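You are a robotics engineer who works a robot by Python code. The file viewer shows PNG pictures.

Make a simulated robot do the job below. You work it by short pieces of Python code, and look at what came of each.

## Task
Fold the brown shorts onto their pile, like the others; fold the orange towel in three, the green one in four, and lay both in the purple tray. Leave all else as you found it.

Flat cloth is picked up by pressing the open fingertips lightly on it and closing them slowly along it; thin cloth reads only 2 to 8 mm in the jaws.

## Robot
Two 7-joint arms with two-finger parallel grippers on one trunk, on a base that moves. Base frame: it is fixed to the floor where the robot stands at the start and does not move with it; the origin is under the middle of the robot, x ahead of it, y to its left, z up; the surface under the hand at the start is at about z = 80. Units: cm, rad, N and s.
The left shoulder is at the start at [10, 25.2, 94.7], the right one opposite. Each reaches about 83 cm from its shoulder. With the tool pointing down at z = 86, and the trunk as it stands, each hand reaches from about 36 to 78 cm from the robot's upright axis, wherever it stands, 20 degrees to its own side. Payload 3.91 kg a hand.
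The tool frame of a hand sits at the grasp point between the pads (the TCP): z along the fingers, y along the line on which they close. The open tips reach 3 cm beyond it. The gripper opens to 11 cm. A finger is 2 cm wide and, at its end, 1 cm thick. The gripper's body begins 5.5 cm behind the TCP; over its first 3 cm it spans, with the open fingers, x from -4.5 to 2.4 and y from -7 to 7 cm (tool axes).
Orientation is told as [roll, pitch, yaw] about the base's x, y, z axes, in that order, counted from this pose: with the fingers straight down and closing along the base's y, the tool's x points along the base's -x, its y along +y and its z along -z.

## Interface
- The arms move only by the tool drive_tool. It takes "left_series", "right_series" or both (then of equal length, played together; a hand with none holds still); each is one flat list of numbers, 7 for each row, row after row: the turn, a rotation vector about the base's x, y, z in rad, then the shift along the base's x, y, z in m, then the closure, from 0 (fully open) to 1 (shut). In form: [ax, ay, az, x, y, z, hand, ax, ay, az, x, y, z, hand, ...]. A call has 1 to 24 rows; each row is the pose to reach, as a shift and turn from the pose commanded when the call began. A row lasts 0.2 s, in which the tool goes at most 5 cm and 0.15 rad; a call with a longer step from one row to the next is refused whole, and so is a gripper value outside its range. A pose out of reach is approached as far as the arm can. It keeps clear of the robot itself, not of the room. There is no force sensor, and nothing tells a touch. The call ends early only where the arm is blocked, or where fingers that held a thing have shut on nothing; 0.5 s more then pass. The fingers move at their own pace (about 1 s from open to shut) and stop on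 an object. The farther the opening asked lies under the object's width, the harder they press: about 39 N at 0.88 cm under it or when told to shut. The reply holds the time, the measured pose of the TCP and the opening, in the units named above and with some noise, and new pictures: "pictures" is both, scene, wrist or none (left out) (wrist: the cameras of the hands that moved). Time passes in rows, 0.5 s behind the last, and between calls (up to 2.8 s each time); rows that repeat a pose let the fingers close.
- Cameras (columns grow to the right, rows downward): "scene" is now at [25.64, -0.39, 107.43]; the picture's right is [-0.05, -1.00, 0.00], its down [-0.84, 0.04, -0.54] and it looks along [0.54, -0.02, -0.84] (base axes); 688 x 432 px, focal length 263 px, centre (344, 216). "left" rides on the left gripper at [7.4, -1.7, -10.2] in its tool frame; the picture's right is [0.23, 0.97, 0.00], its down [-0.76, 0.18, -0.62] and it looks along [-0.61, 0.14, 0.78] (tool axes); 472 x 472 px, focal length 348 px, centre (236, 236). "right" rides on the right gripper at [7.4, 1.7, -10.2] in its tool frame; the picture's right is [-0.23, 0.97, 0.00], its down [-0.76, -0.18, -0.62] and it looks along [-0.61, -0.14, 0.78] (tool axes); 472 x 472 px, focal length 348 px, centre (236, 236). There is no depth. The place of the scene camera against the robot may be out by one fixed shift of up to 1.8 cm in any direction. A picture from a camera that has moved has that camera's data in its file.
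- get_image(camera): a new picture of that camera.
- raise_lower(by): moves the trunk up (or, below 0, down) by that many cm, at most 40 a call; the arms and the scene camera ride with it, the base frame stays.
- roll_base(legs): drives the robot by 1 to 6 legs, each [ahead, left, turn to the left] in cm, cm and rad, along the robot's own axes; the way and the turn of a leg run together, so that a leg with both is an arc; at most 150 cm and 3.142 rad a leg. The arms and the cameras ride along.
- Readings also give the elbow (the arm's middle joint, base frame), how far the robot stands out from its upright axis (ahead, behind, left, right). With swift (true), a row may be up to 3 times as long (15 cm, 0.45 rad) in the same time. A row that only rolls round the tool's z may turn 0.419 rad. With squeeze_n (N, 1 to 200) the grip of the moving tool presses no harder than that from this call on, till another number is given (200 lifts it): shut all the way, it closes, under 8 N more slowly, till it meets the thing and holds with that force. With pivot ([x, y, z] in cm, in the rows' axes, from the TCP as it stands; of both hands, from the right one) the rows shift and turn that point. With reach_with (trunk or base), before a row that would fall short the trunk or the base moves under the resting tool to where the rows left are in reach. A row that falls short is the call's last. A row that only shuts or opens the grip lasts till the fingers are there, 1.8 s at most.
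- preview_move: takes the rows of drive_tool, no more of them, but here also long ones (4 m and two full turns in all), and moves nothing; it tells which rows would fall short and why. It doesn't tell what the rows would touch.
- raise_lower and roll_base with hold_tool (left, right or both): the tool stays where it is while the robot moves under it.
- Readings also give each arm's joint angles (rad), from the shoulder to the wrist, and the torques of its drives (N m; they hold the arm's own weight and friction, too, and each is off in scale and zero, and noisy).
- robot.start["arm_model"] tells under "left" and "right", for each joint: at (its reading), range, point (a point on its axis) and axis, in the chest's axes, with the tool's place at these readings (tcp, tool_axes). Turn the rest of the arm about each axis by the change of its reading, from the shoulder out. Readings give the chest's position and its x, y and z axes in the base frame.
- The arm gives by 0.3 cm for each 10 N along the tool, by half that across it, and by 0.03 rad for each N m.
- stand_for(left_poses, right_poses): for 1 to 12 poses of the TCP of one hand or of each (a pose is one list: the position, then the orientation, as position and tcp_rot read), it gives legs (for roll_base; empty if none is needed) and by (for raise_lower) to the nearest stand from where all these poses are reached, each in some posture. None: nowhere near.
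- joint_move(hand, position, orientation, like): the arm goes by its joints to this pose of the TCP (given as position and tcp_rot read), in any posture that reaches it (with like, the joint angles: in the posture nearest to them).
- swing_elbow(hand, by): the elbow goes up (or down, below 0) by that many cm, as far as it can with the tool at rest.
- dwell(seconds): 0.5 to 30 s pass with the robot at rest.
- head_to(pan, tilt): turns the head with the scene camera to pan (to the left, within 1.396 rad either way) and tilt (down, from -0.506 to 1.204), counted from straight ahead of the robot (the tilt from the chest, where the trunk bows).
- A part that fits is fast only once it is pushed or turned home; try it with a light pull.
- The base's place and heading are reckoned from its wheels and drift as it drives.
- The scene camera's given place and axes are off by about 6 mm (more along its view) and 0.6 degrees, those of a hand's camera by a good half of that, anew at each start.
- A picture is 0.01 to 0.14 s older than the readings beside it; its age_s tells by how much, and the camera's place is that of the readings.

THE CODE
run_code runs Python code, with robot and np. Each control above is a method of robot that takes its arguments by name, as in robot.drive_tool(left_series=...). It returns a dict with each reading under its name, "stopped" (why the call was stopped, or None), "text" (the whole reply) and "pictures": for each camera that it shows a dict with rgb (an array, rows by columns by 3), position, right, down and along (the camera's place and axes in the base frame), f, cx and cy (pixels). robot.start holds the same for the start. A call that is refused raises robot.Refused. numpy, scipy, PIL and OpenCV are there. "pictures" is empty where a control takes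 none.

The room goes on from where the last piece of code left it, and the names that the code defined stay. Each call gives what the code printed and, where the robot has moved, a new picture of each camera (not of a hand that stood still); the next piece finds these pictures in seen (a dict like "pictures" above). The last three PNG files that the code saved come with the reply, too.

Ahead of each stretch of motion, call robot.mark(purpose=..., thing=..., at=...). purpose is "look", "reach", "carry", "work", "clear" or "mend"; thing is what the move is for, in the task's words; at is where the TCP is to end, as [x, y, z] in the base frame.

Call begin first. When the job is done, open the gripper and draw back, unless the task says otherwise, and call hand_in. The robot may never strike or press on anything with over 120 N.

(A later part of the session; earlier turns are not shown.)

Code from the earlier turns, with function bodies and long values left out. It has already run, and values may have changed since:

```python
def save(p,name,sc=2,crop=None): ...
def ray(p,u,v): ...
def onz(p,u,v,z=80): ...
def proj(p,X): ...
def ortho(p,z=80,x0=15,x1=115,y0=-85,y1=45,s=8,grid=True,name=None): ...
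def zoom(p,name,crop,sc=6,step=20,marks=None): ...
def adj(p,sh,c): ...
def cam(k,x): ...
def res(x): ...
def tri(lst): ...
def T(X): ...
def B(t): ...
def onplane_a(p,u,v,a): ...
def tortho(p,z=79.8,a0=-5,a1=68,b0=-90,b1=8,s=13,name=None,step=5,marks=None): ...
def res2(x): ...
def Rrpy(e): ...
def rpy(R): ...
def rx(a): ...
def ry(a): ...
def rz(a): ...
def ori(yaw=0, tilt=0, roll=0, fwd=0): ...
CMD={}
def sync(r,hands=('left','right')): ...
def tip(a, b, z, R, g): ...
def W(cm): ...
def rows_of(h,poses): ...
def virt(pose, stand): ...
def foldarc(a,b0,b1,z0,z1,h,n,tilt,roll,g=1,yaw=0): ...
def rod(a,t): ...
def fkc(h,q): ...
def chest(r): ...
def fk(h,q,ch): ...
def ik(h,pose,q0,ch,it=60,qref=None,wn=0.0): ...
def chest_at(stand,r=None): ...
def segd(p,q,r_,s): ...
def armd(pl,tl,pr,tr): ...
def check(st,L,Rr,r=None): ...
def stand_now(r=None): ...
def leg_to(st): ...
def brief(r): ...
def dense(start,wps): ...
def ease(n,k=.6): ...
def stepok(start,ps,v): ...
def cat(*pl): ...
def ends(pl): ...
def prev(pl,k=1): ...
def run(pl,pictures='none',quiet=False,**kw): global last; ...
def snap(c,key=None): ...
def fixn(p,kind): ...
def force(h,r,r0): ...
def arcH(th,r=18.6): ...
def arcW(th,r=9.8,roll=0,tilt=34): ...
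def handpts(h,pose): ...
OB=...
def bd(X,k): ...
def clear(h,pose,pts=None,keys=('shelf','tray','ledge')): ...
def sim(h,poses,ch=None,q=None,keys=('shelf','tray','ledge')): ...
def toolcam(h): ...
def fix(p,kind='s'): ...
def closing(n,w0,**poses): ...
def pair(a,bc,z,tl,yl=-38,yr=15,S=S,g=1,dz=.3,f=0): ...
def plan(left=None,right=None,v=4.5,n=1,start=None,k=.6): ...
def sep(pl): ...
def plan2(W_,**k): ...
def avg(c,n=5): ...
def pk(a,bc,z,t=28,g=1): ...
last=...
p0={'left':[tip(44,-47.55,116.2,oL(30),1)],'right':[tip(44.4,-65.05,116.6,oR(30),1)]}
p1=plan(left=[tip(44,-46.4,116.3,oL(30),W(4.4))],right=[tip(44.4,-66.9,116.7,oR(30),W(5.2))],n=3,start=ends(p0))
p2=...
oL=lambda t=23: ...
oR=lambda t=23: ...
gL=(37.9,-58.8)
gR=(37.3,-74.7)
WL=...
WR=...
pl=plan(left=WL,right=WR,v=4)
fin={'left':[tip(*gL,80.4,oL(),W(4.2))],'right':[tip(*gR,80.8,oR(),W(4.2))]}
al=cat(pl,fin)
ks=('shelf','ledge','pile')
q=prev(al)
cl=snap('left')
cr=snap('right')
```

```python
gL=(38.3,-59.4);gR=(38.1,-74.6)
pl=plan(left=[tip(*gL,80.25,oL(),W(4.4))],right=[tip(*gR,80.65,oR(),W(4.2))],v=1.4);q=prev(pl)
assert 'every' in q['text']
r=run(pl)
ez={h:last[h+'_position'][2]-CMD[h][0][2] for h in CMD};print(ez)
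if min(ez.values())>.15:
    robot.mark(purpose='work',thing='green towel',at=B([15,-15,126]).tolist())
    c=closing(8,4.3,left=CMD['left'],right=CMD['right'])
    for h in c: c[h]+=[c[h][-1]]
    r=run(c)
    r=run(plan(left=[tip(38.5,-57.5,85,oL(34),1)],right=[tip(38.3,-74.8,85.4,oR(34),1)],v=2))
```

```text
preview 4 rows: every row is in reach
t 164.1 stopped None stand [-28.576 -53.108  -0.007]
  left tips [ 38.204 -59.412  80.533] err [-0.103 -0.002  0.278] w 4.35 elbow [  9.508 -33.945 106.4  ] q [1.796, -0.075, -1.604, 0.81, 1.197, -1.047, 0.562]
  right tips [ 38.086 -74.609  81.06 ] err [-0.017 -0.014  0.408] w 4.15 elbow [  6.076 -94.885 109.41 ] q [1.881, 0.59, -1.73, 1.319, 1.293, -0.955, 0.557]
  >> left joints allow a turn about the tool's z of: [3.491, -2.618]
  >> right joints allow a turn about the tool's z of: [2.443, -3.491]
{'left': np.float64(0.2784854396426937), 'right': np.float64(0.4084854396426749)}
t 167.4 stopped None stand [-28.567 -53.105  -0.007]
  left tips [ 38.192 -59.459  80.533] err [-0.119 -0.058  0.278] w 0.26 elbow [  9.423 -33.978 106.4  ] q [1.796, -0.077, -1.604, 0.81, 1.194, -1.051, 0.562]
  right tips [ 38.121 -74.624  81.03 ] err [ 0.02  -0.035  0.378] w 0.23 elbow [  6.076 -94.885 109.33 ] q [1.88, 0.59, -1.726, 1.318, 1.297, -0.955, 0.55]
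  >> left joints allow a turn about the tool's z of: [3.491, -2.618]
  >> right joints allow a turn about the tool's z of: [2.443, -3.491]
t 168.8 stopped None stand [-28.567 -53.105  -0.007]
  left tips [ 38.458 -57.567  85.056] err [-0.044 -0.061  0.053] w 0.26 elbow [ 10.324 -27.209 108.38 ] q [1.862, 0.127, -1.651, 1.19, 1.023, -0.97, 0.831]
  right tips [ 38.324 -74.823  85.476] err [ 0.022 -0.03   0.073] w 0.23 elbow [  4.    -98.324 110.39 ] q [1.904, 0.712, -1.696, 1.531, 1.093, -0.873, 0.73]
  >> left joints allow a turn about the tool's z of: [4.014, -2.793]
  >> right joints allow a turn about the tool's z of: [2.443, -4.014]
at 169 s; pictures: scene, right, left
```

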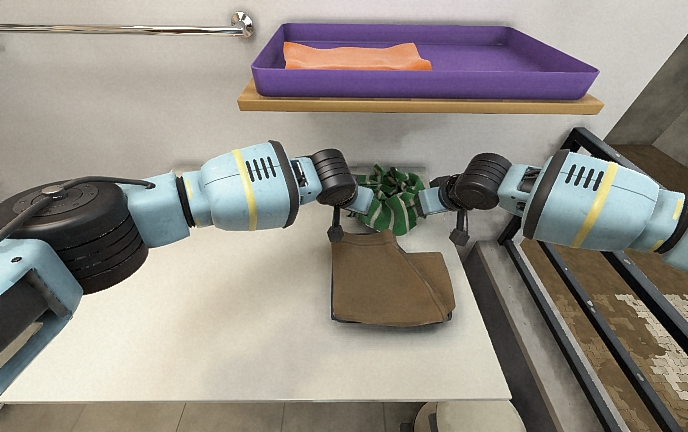

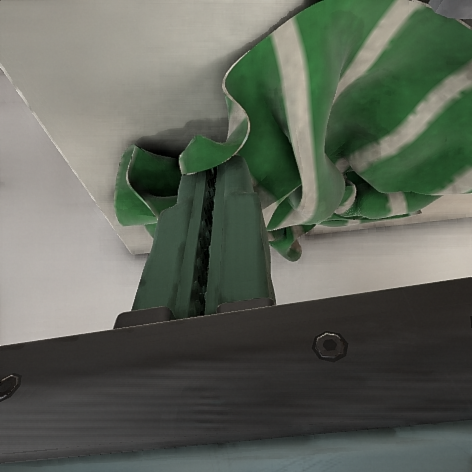

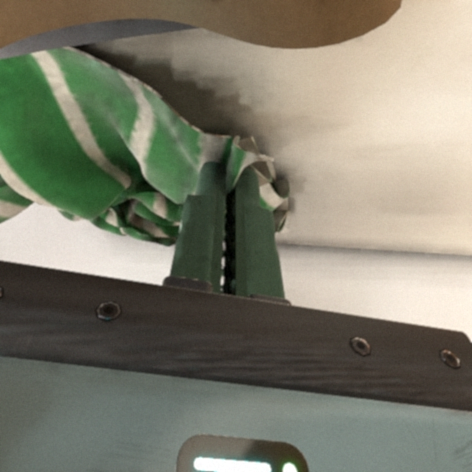

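```python
pl=plan(left=[tip(41,-53.5,89.5,ori(-20,46),1)],right=[tip(41,-72.5,89.9,ori(16,46),1)],v=2.5)
sim('left',pl['left'][-1:],keys=ks);sim('right',pl['right'][-1:],keys=ks);q=prev(pl)
assert 'every' in q['text']
r=run(pl,pictures='wrist');save(r['pictures']['right'],'a.png',1.5);save(r['pictures']['left'],'b.png',1.5)
r=robot.roll_base(legs=[leg_to((-29.5,-25,0))]);last=r;sync(r);brief(r)
```

```text
l tips [ 41.  -53.5  89.5] e0.0 elbow [ 10. -22. 110.] {'shelf': 4.0, 'ledge': 57.2, 'pile': 5.0} 91.2
r tips [ 41.  -72.5  89.9] e0.0 elbow [  4. -98. 111.] {'shelf': 3.8, 'ledge': 9.5, 'pile': 5.4} 91.6
preview 4 rows: every row is in reach
t 170.2 stopped None stand [-28.567 -53.105  -0.007]
  left tips [ 40.921 -53.569  89.539] err [-0.077 -0.054  0.036] w 0.26 elbow [ 10.02  -22.137 109.39 ] q [1.892, 0.281, -1.653, 1.375, 0.782, -0.906, 1.047]
  right tips [ 41.044 -72.535  89.986] err [ 0.046 -0.044  0.086] w 0.23 elbow [  4.149 -98.181 110.71 ] q [1.909, 0.707, -1.663, 1.574, 0.876, -0.789, 0.888]
  >> left joints allow a turn about the tool's z of: [4.712, -2.967]
  >> right joints allow a turn about the tool's z of: [3.491, -4.538]
t 174.2 stopped None stand [-30.107 -25.256   0.005]
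  left tips [ 39.722 -24.699  89.529] err [0. 0. 0.] w 0.26 elbow [  8.527   6.47  109.5  ] q [1.892, 0.278, -1.653, 1.372, 0.784, -0.908, 1.045]
  right tips [ 39.876 -43.65   89.922] err [0. 0. 0.] w 0.23 elbow [  3.175 -69.58  110.7  ] q [1.909, 0.709, -1.662, 1.576, 0.876, -0.791, 0.89]
at 175 s; pictures: scene, right, left, a.png, b.png
```

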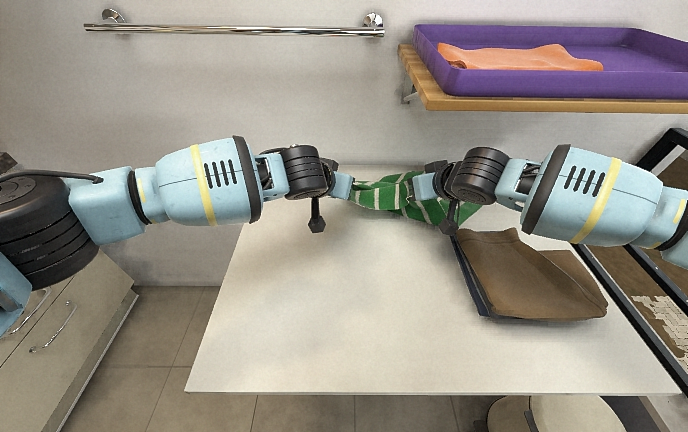

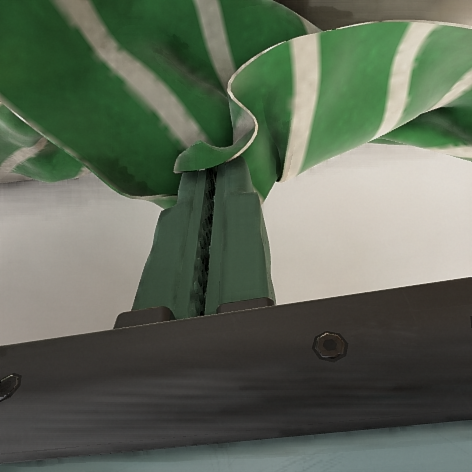

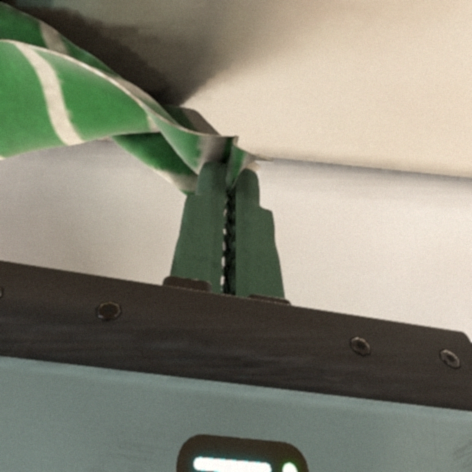

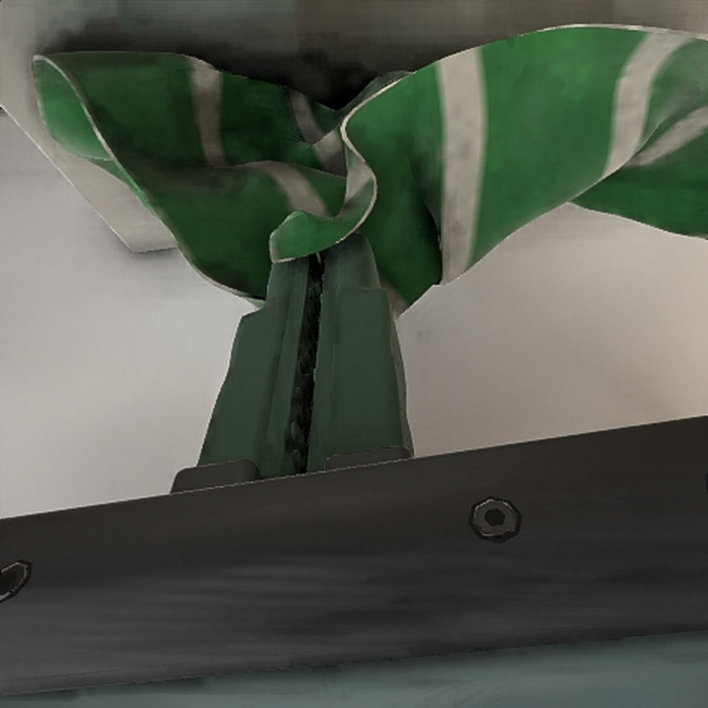

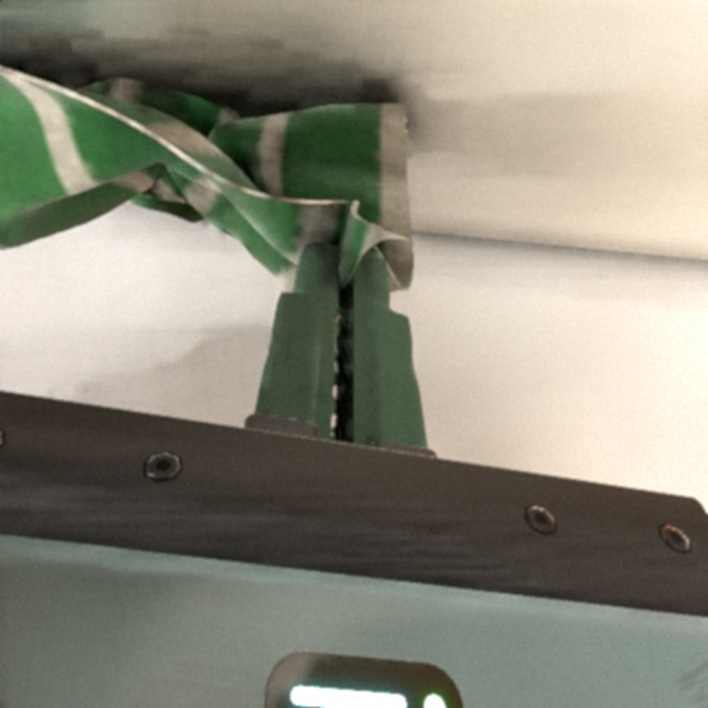

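```python
S=20.2
def gp(a,bc,z,tl,yl=-20,yr=16,S=S,g=1,dz=.4): return tip(a,bc+S/2,z,ori(yl,tl),g),tip(a,bc-S/2,z+dz,ori(yr,tl),g)
W_=[gp(39,-24,91,46,S=19.6),gp(35,-18,97,44),gp(27,-18,108,38),gp(19,-21,119,28),gp(14,-23.5,128,20)]
pl=plan2(W_,v=3.4);print(sep(pl));sim('right',pl['right'][::2]);q=prev(pl)
if 'every' in q['text']:
    r=run(pl)
```

```text
[19.0, 19.1, 19.2, 19.4, 19.5, 19.6, 19.9, 20.1, 20.2, 20.2, 20.2, 20.2, 20.2, 20.2, 20.2, 20.2, 20.2, 20.2, 20.2, 20.2, 20.2, 20.2, 20.2, 20.2]
r tips [ 39.952 -42.405  89.945] e0.0 elbow [  4. -69. 111.] {'shelf': 4.3, 'tray': 6.9, 'ledge': 34.4} 91.7
r tips [ 39.897 -39.1    90.23 ] e0.0 elbow [  5. -67. 110.] {'shelf': 4.1, 'tray': 6.7, 'ledge': 36.4} 92.0
r tips [ 39.344 -35.236  90.994] e0.0 elbow [  6. -64. 111.] {'shelf': 4.0, 'tray': 6.6, 'ledge': 38.8} 92.7
r tips [ 37.861 -31.224  92.892] e0.0 elbow [  7. -62. 111.] {'shelf': 4.3, 'tray': 7.3, 'ledge': 41.4} 94.8
r tips [ 35.143 -28.167  97.147] e0.0 elbow [  8. -61. 114.] {'shelf': 2.5, 'tray': 5.4, 'ledge': 43.5} 99.4
r tips [ 31.894 -27.582 101.905] e0.0 elbow [  8. -61. 117.] {'shelf': 3.4, 'tray': 5.7, 'ledge': 44.4} 104.8
r tips [ 27.866 -27.901 107.196] e0.0 elbow [  7. -61. 120.] {'shelf': 4.9, 'tray': 6.8, 'ledge': 45.1} 110.9
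r tips [ 24.239 -28.982 112.091] e0.0 elbow [  6. -62. 123.] {'shelf': 9.4, 'tray': 9.1, 'ledge': 45.9} 116.8
r tips [ 20.846 -30.321 116.653] e0.0 elbow [  5. -62. 126.] {'shelf': 11.0, 'tray': 13.0, 'ledge': 46.9} 122.4
r tips [ 18.077 -31.503 120.892] e0.0 elbow [  4. -62. 128.] {'shelf': 14.1, 'tray': 15.0, 'ledge': 48.2} 127.4
r tips [ 15.968 -32.525 124.572] e0.0 elbow [  3. -62. 130.] {'shelf': 17.4, 'tray': 17.4, 'ledge': 49.6} 131.4
r tips [ 14.496 -33.319 127.396] e0.0 elbow [  2. -61. 132.] {'shelf': 20.1, 'tray': 19.6, 'ledge': 50.9} 134.5
preview 24 rows: every row is in reach
t 180.0 stopped None stand [-30.112 -25.236   0.005]
  left tips [ 14.016 -13.417 127.96 ] err [ 0.016 -0.024 -0.039] w 0.26 elbow [ -0.85   14.842 133.39 ] q [2.7, 0.539, -1.337, 1.665, 1.963, -1.827, 0.904]
  right tips [ 13.897 -33.584 128.387] err [-0.092  0.018 -0.009] w 0.23 elbow [  1.237 -61.518 133.1  ] q [2.646, 0.431, -1.246, 1.614, 1.899, -1.899, 1.037]
  >> left joints allow a turn about the tool's z of: [3.84, -2.094]
  >> right joints allow a turn about the tool's z of: [0.349, -4.014]
at 180 s; pictures: scene, right, left
```

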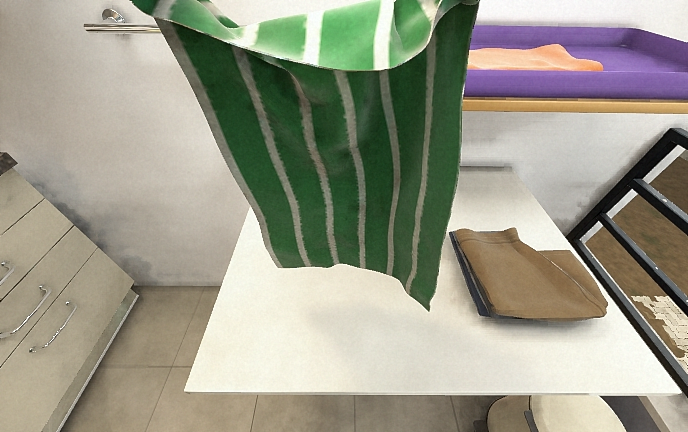

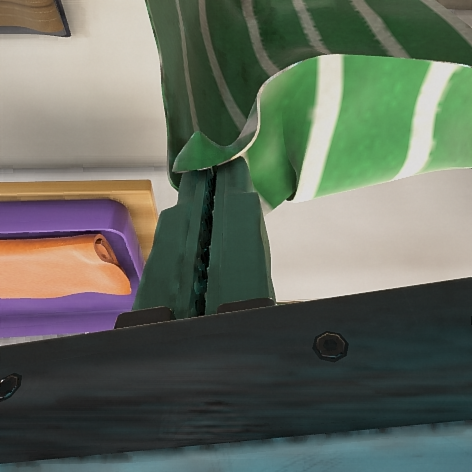

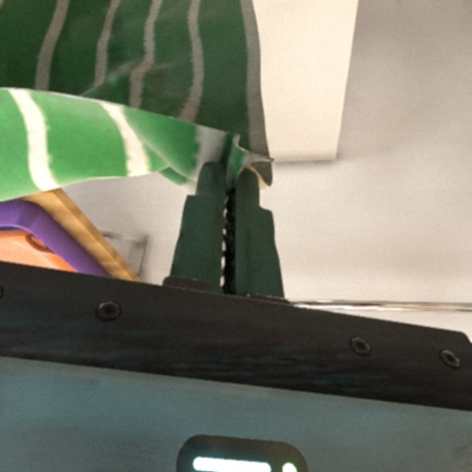

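```python
sc=snap('scene');save(sc,'a.png',3.5,(130,0,500,330))
for a in (12,15,18): print(a,onplane_a(sc,277,267,a),onplane_a(sc,430,310,a),onplane_a(sc,345,264,a),onplane_a(sc,205,115,a),onplane_a(sc,461,130,a))
```

```text
12 [ 12.   -16.65  97.59] [ 12.    -42.426  83.683] [ 12.    -26.521  98.493] [ 12.    -14.52  120.299] [ 12.    -36.266 119.246]
15 [ 15.    -15.336  92.97 ] [ 15.    -44.752  77.099] [ 15.    -26.601  94.001] [ 15.    -12.906 118.885] [ 15.    -37.722 117.684]
18 [ 18.    -14.023  88.35 ] [ 18.    -47.078  70.516] [ 18.    -26.681  89.508] [ 18.    -11.292 117.471] [ 18.    -39.178 116.121]
at 182 s; pictures: a.png
```

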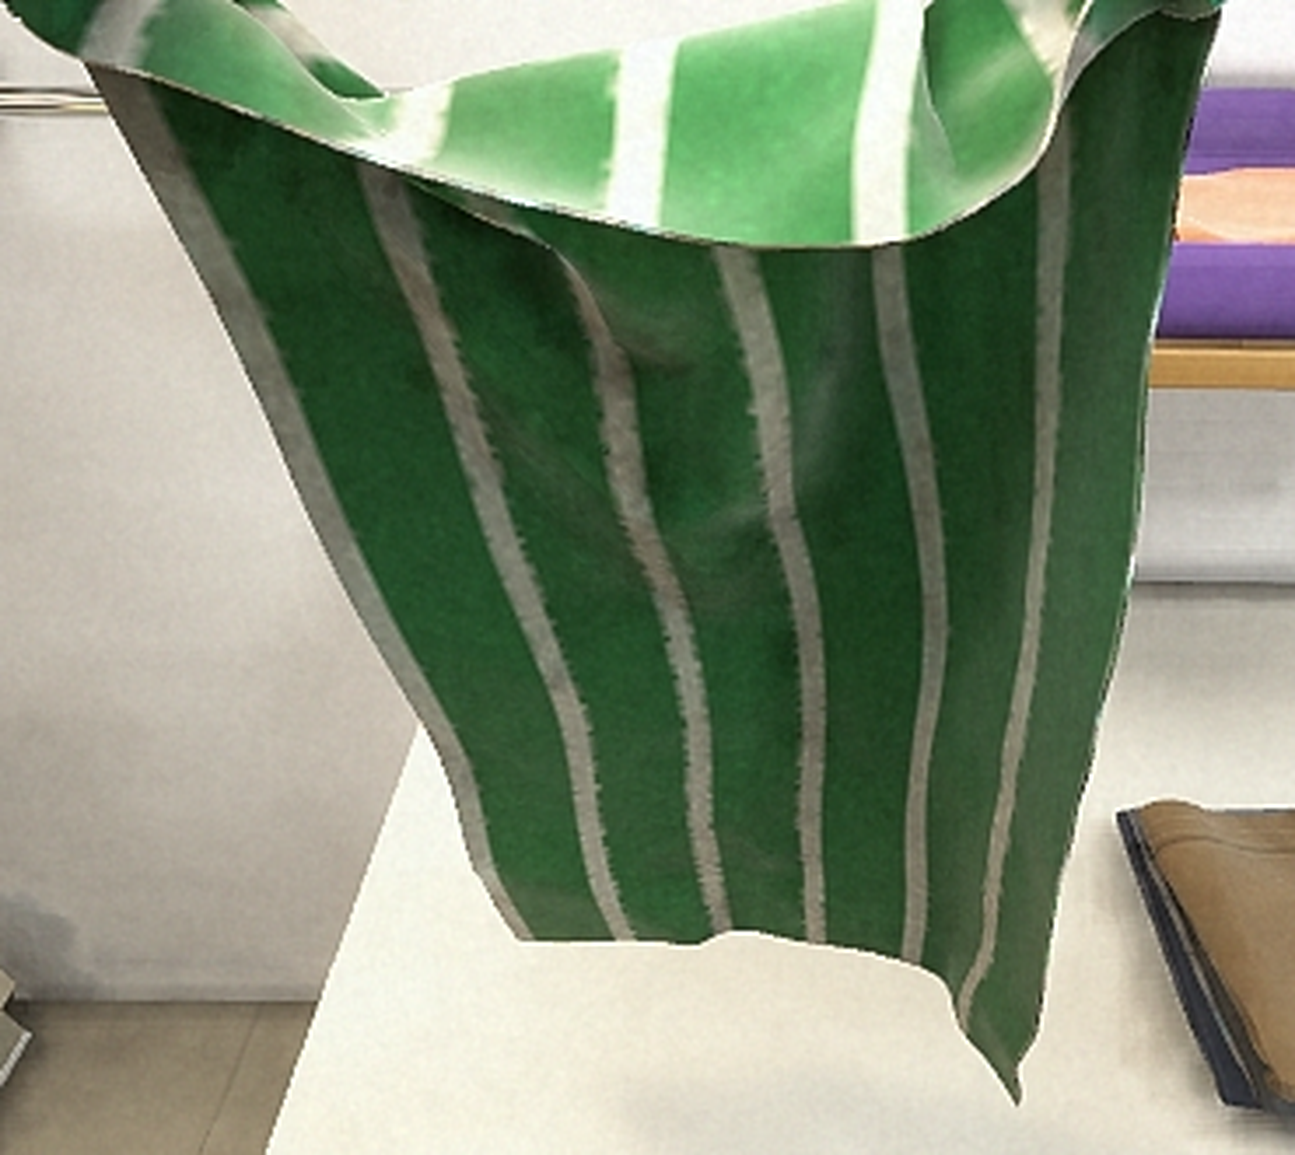

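```python
pl=plan2([gp(6,-20.5,123.5,12,S=21.3)],v=2);q=prev(pl)
if 'every' in q['text']:
    r=run(pl)
```

```text
preview 6 rows: left hand would fall short: row 3, 4, 5, 6 (row 3: the arm would meet the robot's body; short by 0.9 cm and 0.017 rad; the last pose is in reach with the trunk moved by 5.0 cm; with reach_with the robot looks for a place from which the rows are in reach)
right hand would fall short: row 1, 2, 3, 4, 5, 6 (row 1: the arm would meet the robot's body; short by 0.8 cm and 0.017 rad; the last pose is in reach with the trunk moved by 5.0 cm; with reach_with the robot looks for a place from which the rows are in reach)
at 182 s; pictures: scene
```

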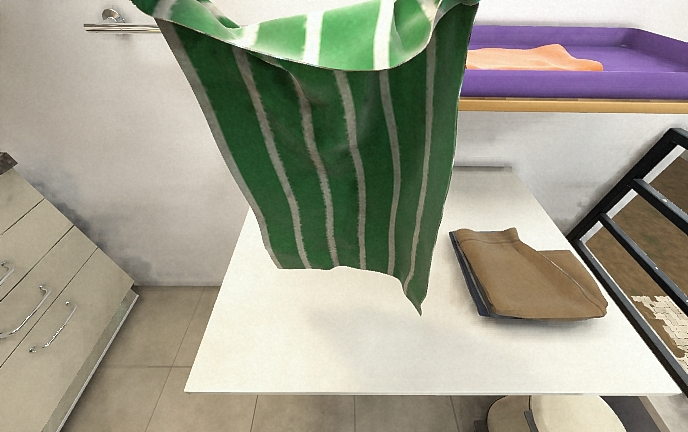

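```python
for a,tl,yl,yr in ((6,22,-20,16),(6,22,-28,28),(6,28,-30,32),(8,24,-25,25),(10,24,-22,20)):
    pl=plan2([gp(a,-21,123.5,tl,yl,yr,S=21.3)],v=2);print(a,tl,yl,yr,end=' ');q=robot.preview_move(**{h+'_series':rows_of(h,pl[h]) for h in pl});print(q['text'][:160].replace('\n',' | '))
```

```text
6 22 -20 16 left hand would fall short: row 3, 4, 5, 6, 7 (row 3: the arm would meet the robot's body; short by 1.4 cm and 0.0 rad; the last pose is in reach with the trunk
6 22 -28 28 left hand would fall short: row 3, 4, 5, 6, 7 (row 3: the arm would meet the robot's body; short by 1.3 cm and 0.017 rad; the last pose is in reach with the tru
6 28 -30 32 left hand would fall short: row 3, 4, 5, 6, 7 (row 3: the arm would meet the robot's body; short by 1.8 cm and 0.035 rad; another posture of the arm reaches the
8 24 -25 25 left hand would fall short: row 3, 4, 5, 6 (row 3: the arm would meet the robot's body; short by 1.5 cm and 0.017 rad; the last pose is in reach with the trunk 
10 24 -22 20 left hand would fall short: row 3, 4, 5 (row 3: the arm would meet the robot's body; short by 1.5 cm and 0.017 rad; the last pose is in reach with the trunk mov
at 182 s; pictures: scene
```

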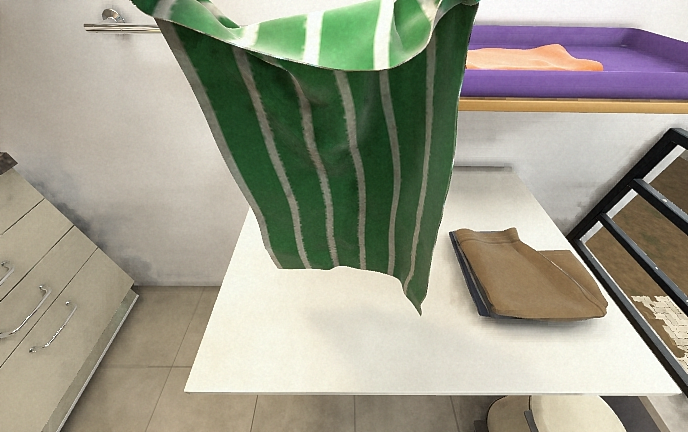

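```python
for a,bc,z,tl,yl,yr in ((14,-23.5,123.5,20,-20,16),(14,-25,123.5,25,-20,16),(10,-25,123.5,24,-22,24),(8,-25,123.5,24,-25,30),(14,-21,123.5,25,-20,25),(12,-23.5,123.5,30,-25,30)):
    pl=plan2([gp(a,bc,z,tl,yl,yr,S=21.3)],v=2);print(a,bc,tl,yl,yr,end=' ');q=robot.preview_move(**{h+'_series':rows_of(h,pl[h]) for h in pl});print(' | '.join(l[:130] for l in q['text'].split('\n')))
```

```text
14 -23.5 20 -20 16 every row is in reach
14 -25 25 -20 16 right hand would fall short: row 4 (row 4: the arm would meet the robot's body; short by 0.7 cm and 0.017 rad; the last pose is in
10 -25 24 -22 24 left hand would fall short: row 3, 4, 5 (row 3: the arm would meet the robot's body; short by 1.6 cm and 0.017 rad; the last pose  | right hand would fall short: row 2, 3, 4, 5 (row 2: the arm would meet the robot's body; short by 0.4 cm and 0.017 rad; the last p
8 -25 24 -25 30 left hand would fall short: row 3, 4, 5, 6 (row 3: the arm would meet the robot's body; short by 1.5 cm and 0.017 rad; the last po | right hand would fall short: row 2, 3, 4, 5, 6 (row 2: the arm would meet the robot's body; short by 0.4 cm and 0.017 rad; the las
14 -21 25 -20 25 every row is in reach
12 -23.5 30 -25 30 left hand would fall short: row 2, 3, 4 (row 2: the arm would meet the robot's body; short by 0.6 cm and 0.017 rad; the last pose  | right hand would fall short: row 2, 3, 4 (row 2: the arm would meet the robot's body; short by 0.9 cm and 0.052 rad; the last pose
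at 182 s; pictures: scene
```

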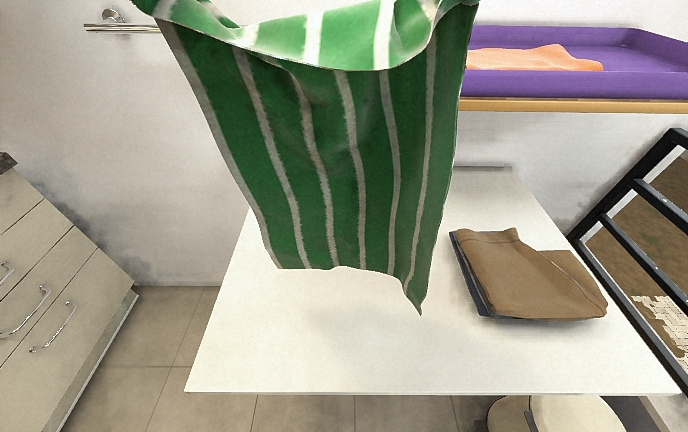

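```python
for a,bc,z,tl,yl,yr in ((7,-23,123,25,-50,50),(7,-23,123,40,-60,60),(7,-23,123,5,-40,40),(7,-23,119,15,-20,16),(9,-23,122,10,-20,16),(9,-22,122,15,-35,35)):
    w=gp(a,bc,z,tl,yl,yr,S=21.3)
    q=robot.preview_move(left_series=rows_of('left',[w[0]]),right_series=rows_of('right',[w[1]]));print(a,bc,z,tl,yl,yr,' | '.join(l[:150] for l in q['text'].split('\n')))
    print('    q6',[ik(h,w[i],last[h+'_joint angles'],chest(last),100)[0][[0,1,5]] for i,h in enumerate(('left','right'))])
```

```text
7 -23 123 25 -50 50 left hand would fall short: row 1 (row 1: the arm would meet the robot's body; short by 5.6 cm and 0.332 rad; another posture of the arm reaches the l | right hand would fall short: row 1 (row 1: the arm would meet the robot's body; short by 6.4 cm and 0.454 rad; the last pose is in reach with the trun
    q6 [array([ 2.551,  0.778, -1.652]), array([ 2.472,  0.622, -1.713])]
7 -23 123 40 -60 60 right hand would fall short: row 1 (row 1: the arm would meet the robot's body; short by 7.4 cm and 0.698 rad; another posture of the arm reaches the 
    q6 [array([ 2.421,  0.953, -1.41 ]), array([ 2.341,  0.783, -1.478])]
7 -23 123 5 -40 40 every row is in reach
    q6 [array([ 2.615,  0.579, -1.907]), array([ 2.54 ,  0.44 , -1.958])]
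7 -23 119 15 -20 16 left hand would fall short: row 1 (row 1: the arm would meet the robot's body; short by 7.6 cm and 0.07 rad; the last pose is in reach with the trunk  | right hand would fall short: row 1 (row 1: the arm would meet the robot's body; short by 8.4 cm and 0.052 rad; the last pose is in reach with the trun
    q6 [array([ 2.626,  0.674, -1.729]), array([ 2.553,  0.521, -1.799])]
9 -23 122 10 -20 16 every row is in reach
    q6 [array([ 2.639,  0.603, -1.835]), array([ 2.57 ,  0.464, -1.894])]
9 -22 122 15 -35 35 left hand would fall short: row 1 (row 1: the arm would meet the robot's body; short by 1.3 cm and 0.052 rad; another posture of the arm reaches the l | right hand would fall short: row 1 (row 1: the arm would meet the robot's body; short by 3.0 cm and 0.14 rad; the last pose is in reach with the trunk
    q6 [array([ 2.594,  0.687, -1.784]), array([ 2.523,  0.492, -1.828])]
at 182 s; pictures: scene
```

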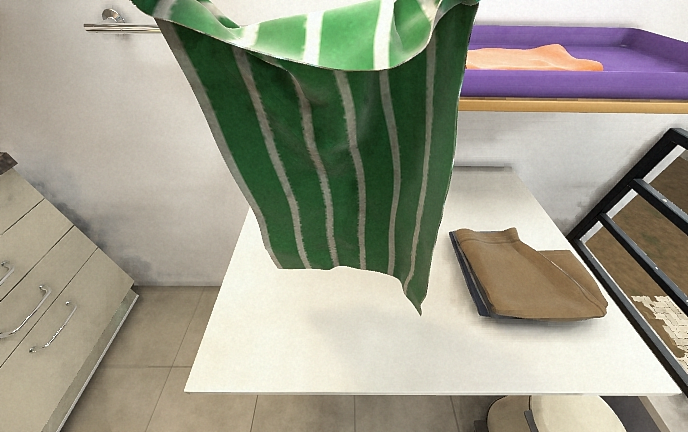

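```python
for cand in ((7.5,-21.5,123,6,-28,26),(8,-22,123,5,-35,35),(9,-23,122,10,-20,16)):
    pl=plan2([gp(12,-23,125.5,11,-23,20,S=21.0),gp(*cand,S=21.3)],v=2);q=prev(pl)
    if 'every' in q['text']: break
print(cand)
if 'every' in q['text']:
    r=run(pl)
```

```text
preview 7 rows: every row is in reach
(7.5, -21.5, 123, 6, -28, 26)
t 184.8 stopped None stand [-30.112 -25.236   0.005]
  left tips [  7.521 -10.847 122.987] err [ 0.016 -0.005 -0.014] w 0.26 elbow [ -0.889  17.284 131.4  ] q [2.641, 0.623, -1.326, 1.841, 2.173, -1.899, 0.906]
  right tips [  7.423 -32.153 123.347] err [-0.083 -0.012 -0.054] w 0.23 elbow [  3.84  -60.101 130.1  ] q [2.506, 0.382, -1.143, 1.745, 2.072, -1.983, 1.112]
  >> left joints allow a turn about the tool's z of: [3.84, -2.269]
  >> right joints allow a turn about the tool's z of: [0.0, -4.014]
at 185 s; pictures: scene, right, left
```

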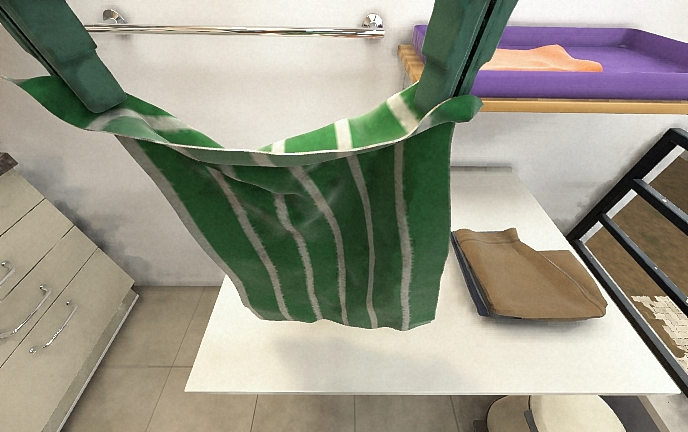

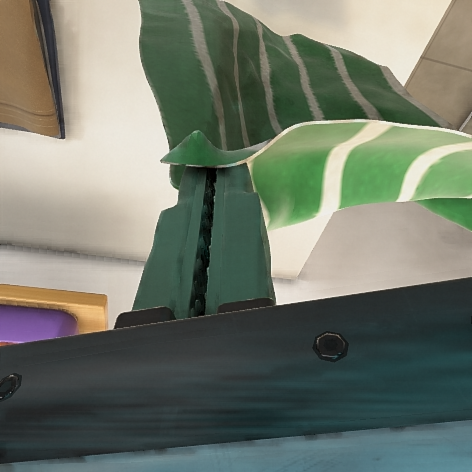

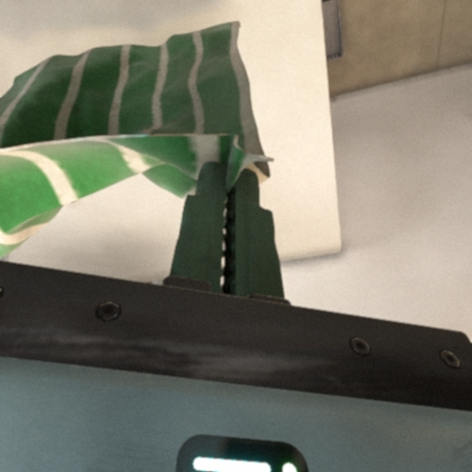

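```python
sc=snap('scene');cl=snap('left');cr=snap('right')
save(sc,'a.png',3.5,(100,60,480,350));zoom(cl,'b.png',(0,0,280,160),4.5,20);zoom(cr,'c.png',(120,0,420,130),4,20)
```

```text
at 187 s; pictures: a.png, b.png, c.png
```

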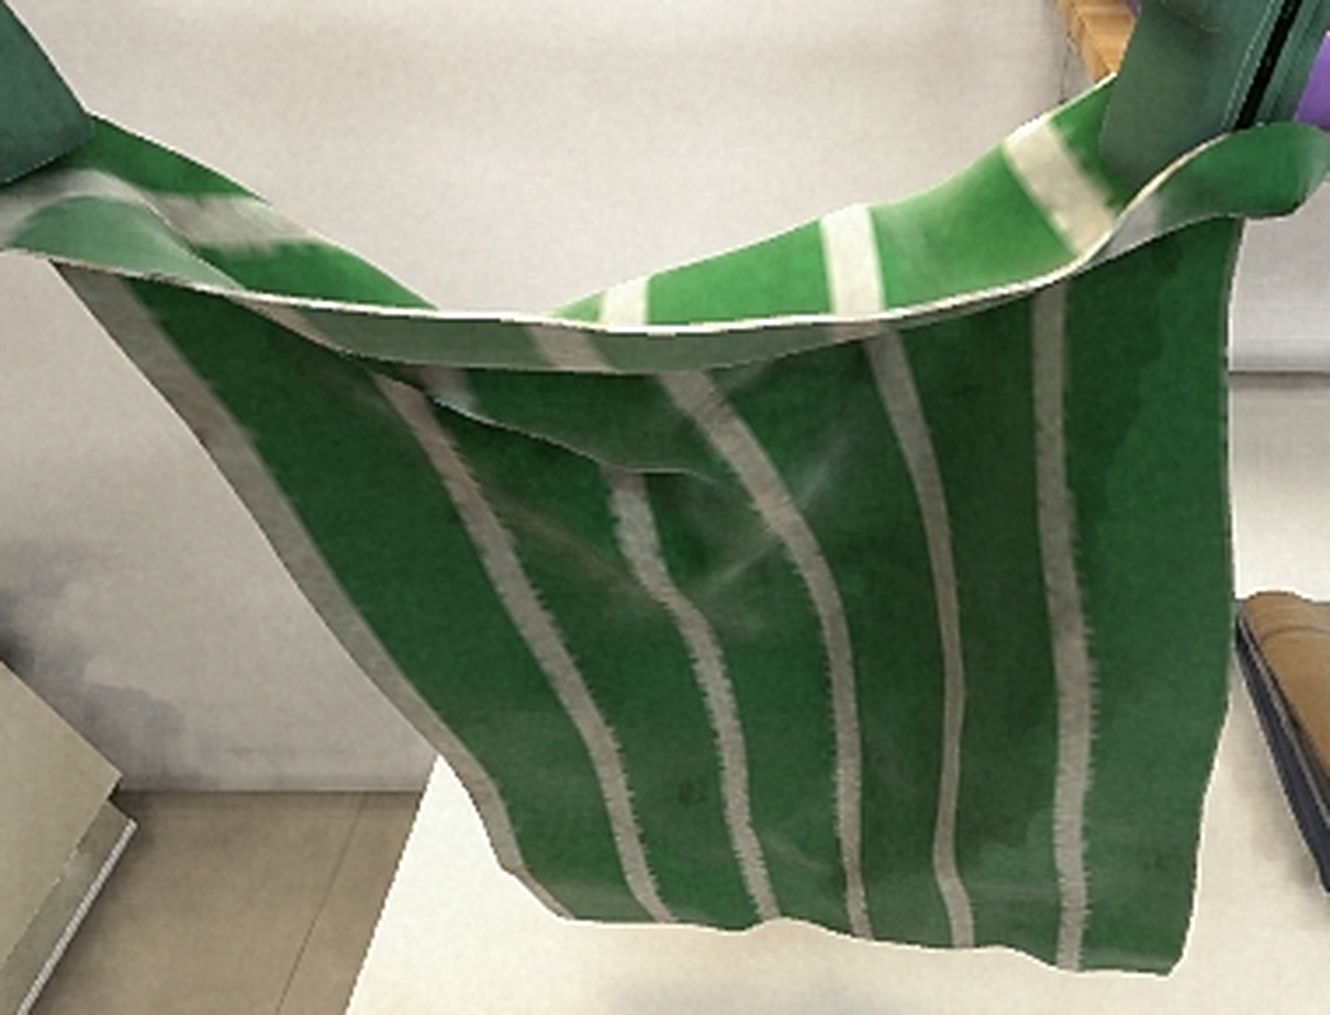

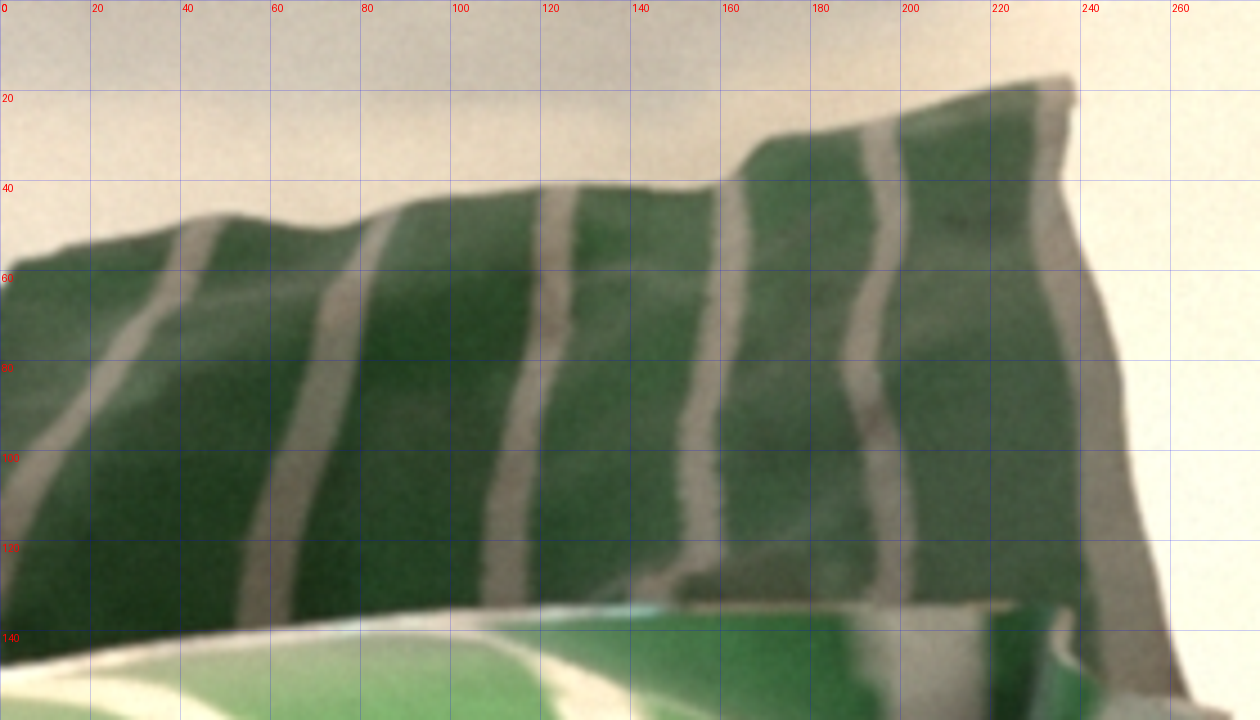

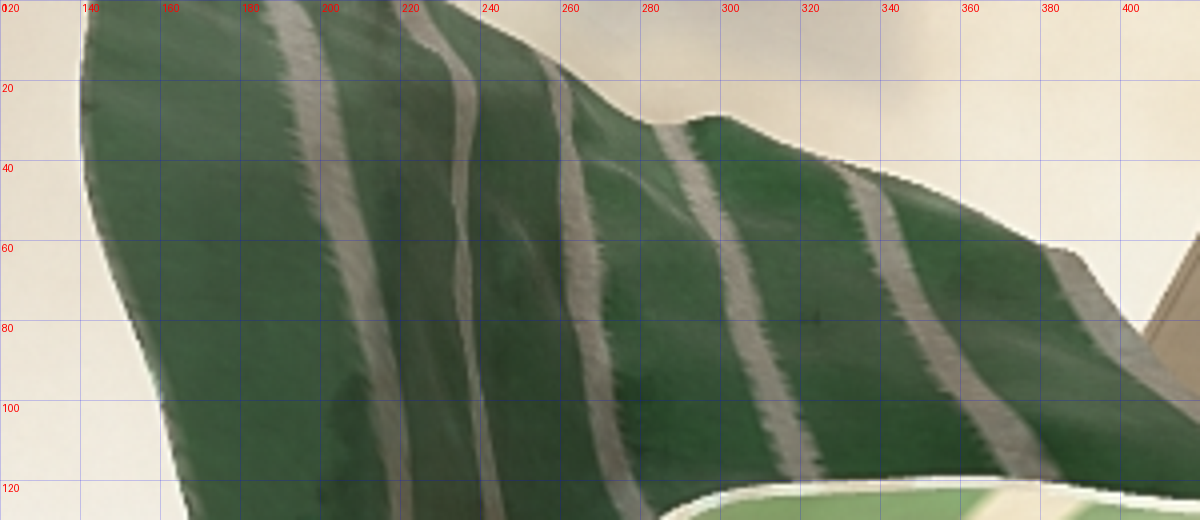

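```python
f=lambda x,y:(100+x/3.5,60+y/3.5)
for s_,l_,r_ in ((f(562,917),(238,17),None),(f(665,922),(195,27),None),(f(768,921),(162,39),(287,31)),(f(862,937),(124,41),(255,14)),(f(962,947),(87,46),None),(f(1070,970),(45,48),None),(f(1170,975),(3,59),None)):
    L=[(sc,s_),(cl,l_)]+([(cr,r_)] if r_ else []);X=tri(L);print(T(X),proj(sc,X)-s_)
```

```text
[  9.732 -11.55   83.091] [-0.468  0.747]
[  9.075 -17.126  84.352] [-0.182  0.338]
[ 10.019 -22.346  82.313] [1.309 0.063]
[  8.804 -27.208  83.375] [1.302 0.116]
[  7.427 -31.641  85.434] [-0.423  0.946]
[  5.946 -36.344  86.893] [-0.22   0.556]
[  4.895 -39.907  90.333] [ 0.689 -1.809]
at 187 s; pictures: none, as the robot has not moved
```

```python
S=21.3
W_=[gp(8.5,-20.5,120.6,6,-28,26,S=S,dz=-.3),gp(14,-20.8,118.2,10,-26,22,S=S,dz=-.5),gp(23,-22,110,22,-22,16,S=S,dz=-.2),gp(32.5,-23,100,34,-20,12,S=S,dz=.2)]
pl=plan2(W_,v=2.6);sim('right',pl['right'][::3]+pl['right'][-1:]);q=prev(pl)
if 'every' in q['text']:
    r=run(pl)
    sc=snap('scene');tortho(sc,z=80.1,a0=-2,a1=45,b0=-50,b1=2,s=20,step=2,name='a.png')
```

```text
r tips [  7.639 -31.77  122.382] e0.0 elbow [  4. -60. 130.] {'shelf': 23.3, 'tray': 22.7, 'ledge': 50.9} 130.6
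r tips [ 10.365 -31.094 119.168] e0.0 elbow [  5. -60. 128.] {'shelf': 19.9, 'tray': 19.2, 'ledge': 49.8} 127.3
r tips [ 16.55  -31.729 115.879] e0.0 elbow [  6. -61. 125.] {'shelf': 13.6, 'tray': 13.3, 'ledge': 47.5} 123.6
r tips [ 22.078 -32.534 110.678] e0.0 elbow [  6. -63. 122.] {'shelf': 7.8, 'tray': 7.5, 'ledge': 44.4} 117.8
r tips [ 27.152 -33.127 105.767] e0.0 elbow [  6. -64. 119.] {'shelf': 1.7, 'tray': 3.4, 'ledge': 42.4} 112.2
r tips [ 30.978 -33.514 101.833] e0.0 elbow [  7. -64. 116.] {'shelf': 0.2, 'tray': 2.1, 'ledge': 41.3} 107.2
r tips [ 32.5  -33.65 100.2 ] e0.0 elbow [  7. -64. 115.] {'shelf': 0.3, 'tray': 2.5, 'ledge': 41.0} 105.1
preview 18 rows: every row is in reach
t 191.5 stopped None stand [-30.112 -25.236   0.005]
  left tips [ 32.566 -12.32   99.946] err [ 0.061  0.027 -0.057] w 0.26 elbow [  4.359  17.862 117.1  ] q [2.133, 0.646, -1.592, 1.744, 1.23, -1.173, 0.833]
  right tips [ 32.482 -33.624 100.179] err [-0.024  0.014 -0.027] w 0.23 elbow [  6.518 -63.828 117.59 ] q [2.143, 0.51, -1.599, 1.71, 1.161, -1.269, 1.068]
  >> left joints allow a turn about the tool's z of: [3.84, -2.269]
  >> right joints allow a turn about the tool's z of: [2.967, -4.189]
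at 192 s; pictures: scene, right, left, a.png
```

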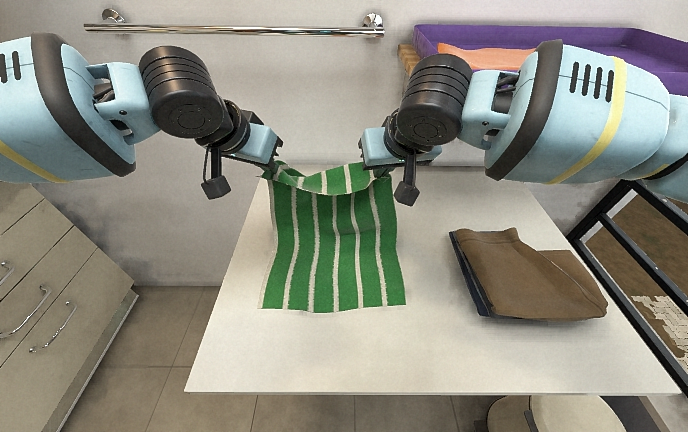

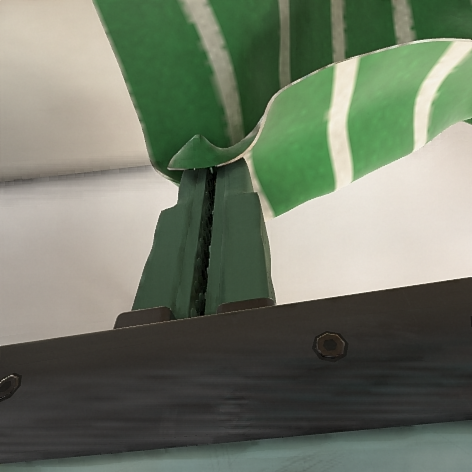

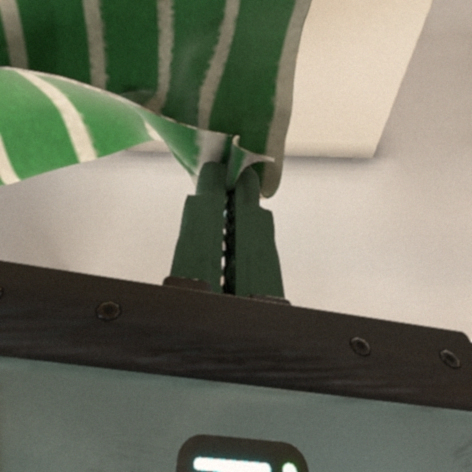

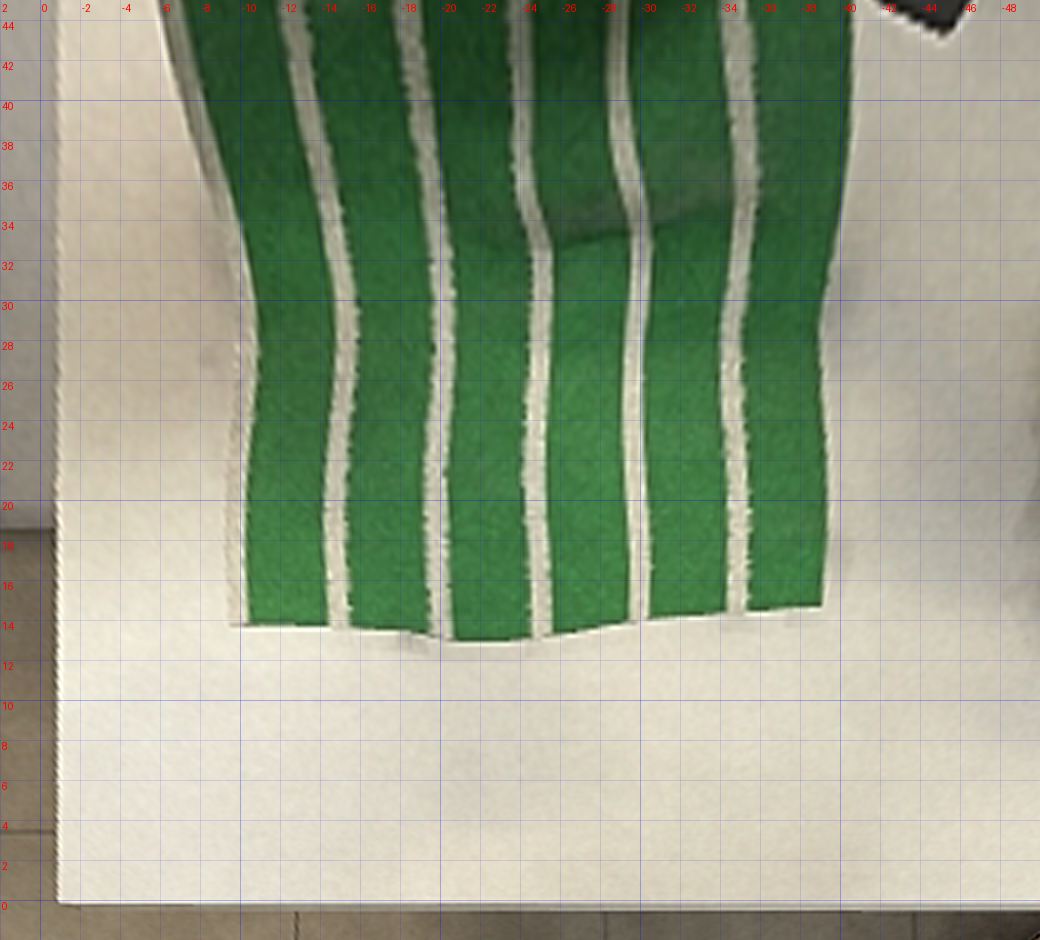

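```python
S=21.1
W_=[gp(30.8,-23.4,96.6,34,-20,12,S=S,dz=.3),gp(25,-24,92.8,30,-21,13,S=S),gp(20,-24.3,87,26,-22,14,S=S),gp(18,-24.3,81.6,24,-23,15,S=S)]
pl=plan2(W_,v=2.4);q=prev(pl)
if 'every' in q['text']:
    r=run(pl)
    sc=snap('scene');cl=snap('left');cr=snap('right')
    tortho(sc,z=80.3,a0=5,a1=45,b0=-50,b1=2,s=20,step=2,name='a.png')
    tortho(cl,z=80.3,a0=10,a1=30,b0=-26,b1=-4,s=32,step=1,name='b.png');tortho(cr,z=80.7,a0=10,a1=30,b0=-44,b1=-22,s=32,step=1,name='c.png')
```

```text
preview 13 rows: every row is in reach
t 195.1 stopped None stand [-30.112 -25.236   0.005]
  left tips [ 17.974 -13.75   81.532] err [-0.028  0.01  -0.071] w 0.26 elbow [  3.072  19.082 108.99 ] q [1.859, 0.688, -1.791, 2.089, 0.895, -1.162, 1.171]
  right tips [ 17.991 -34.886  81.952] err [-0.015 -0.036 -0.051] w 0.23 elbow [  4.626 -66.907 109.1  ] q [1.874, 0.611, -1.796, 2.079, 0.881, -1.253, 1.363]
  >> left joints allow a turn about the tool's z of: [4.712, -3.142]
  >> right joints allow a turn about the tool's z of: [2.967, -4.887]
at 195 s; pictures: scene, right, left, a.png, b.png, c.png
```

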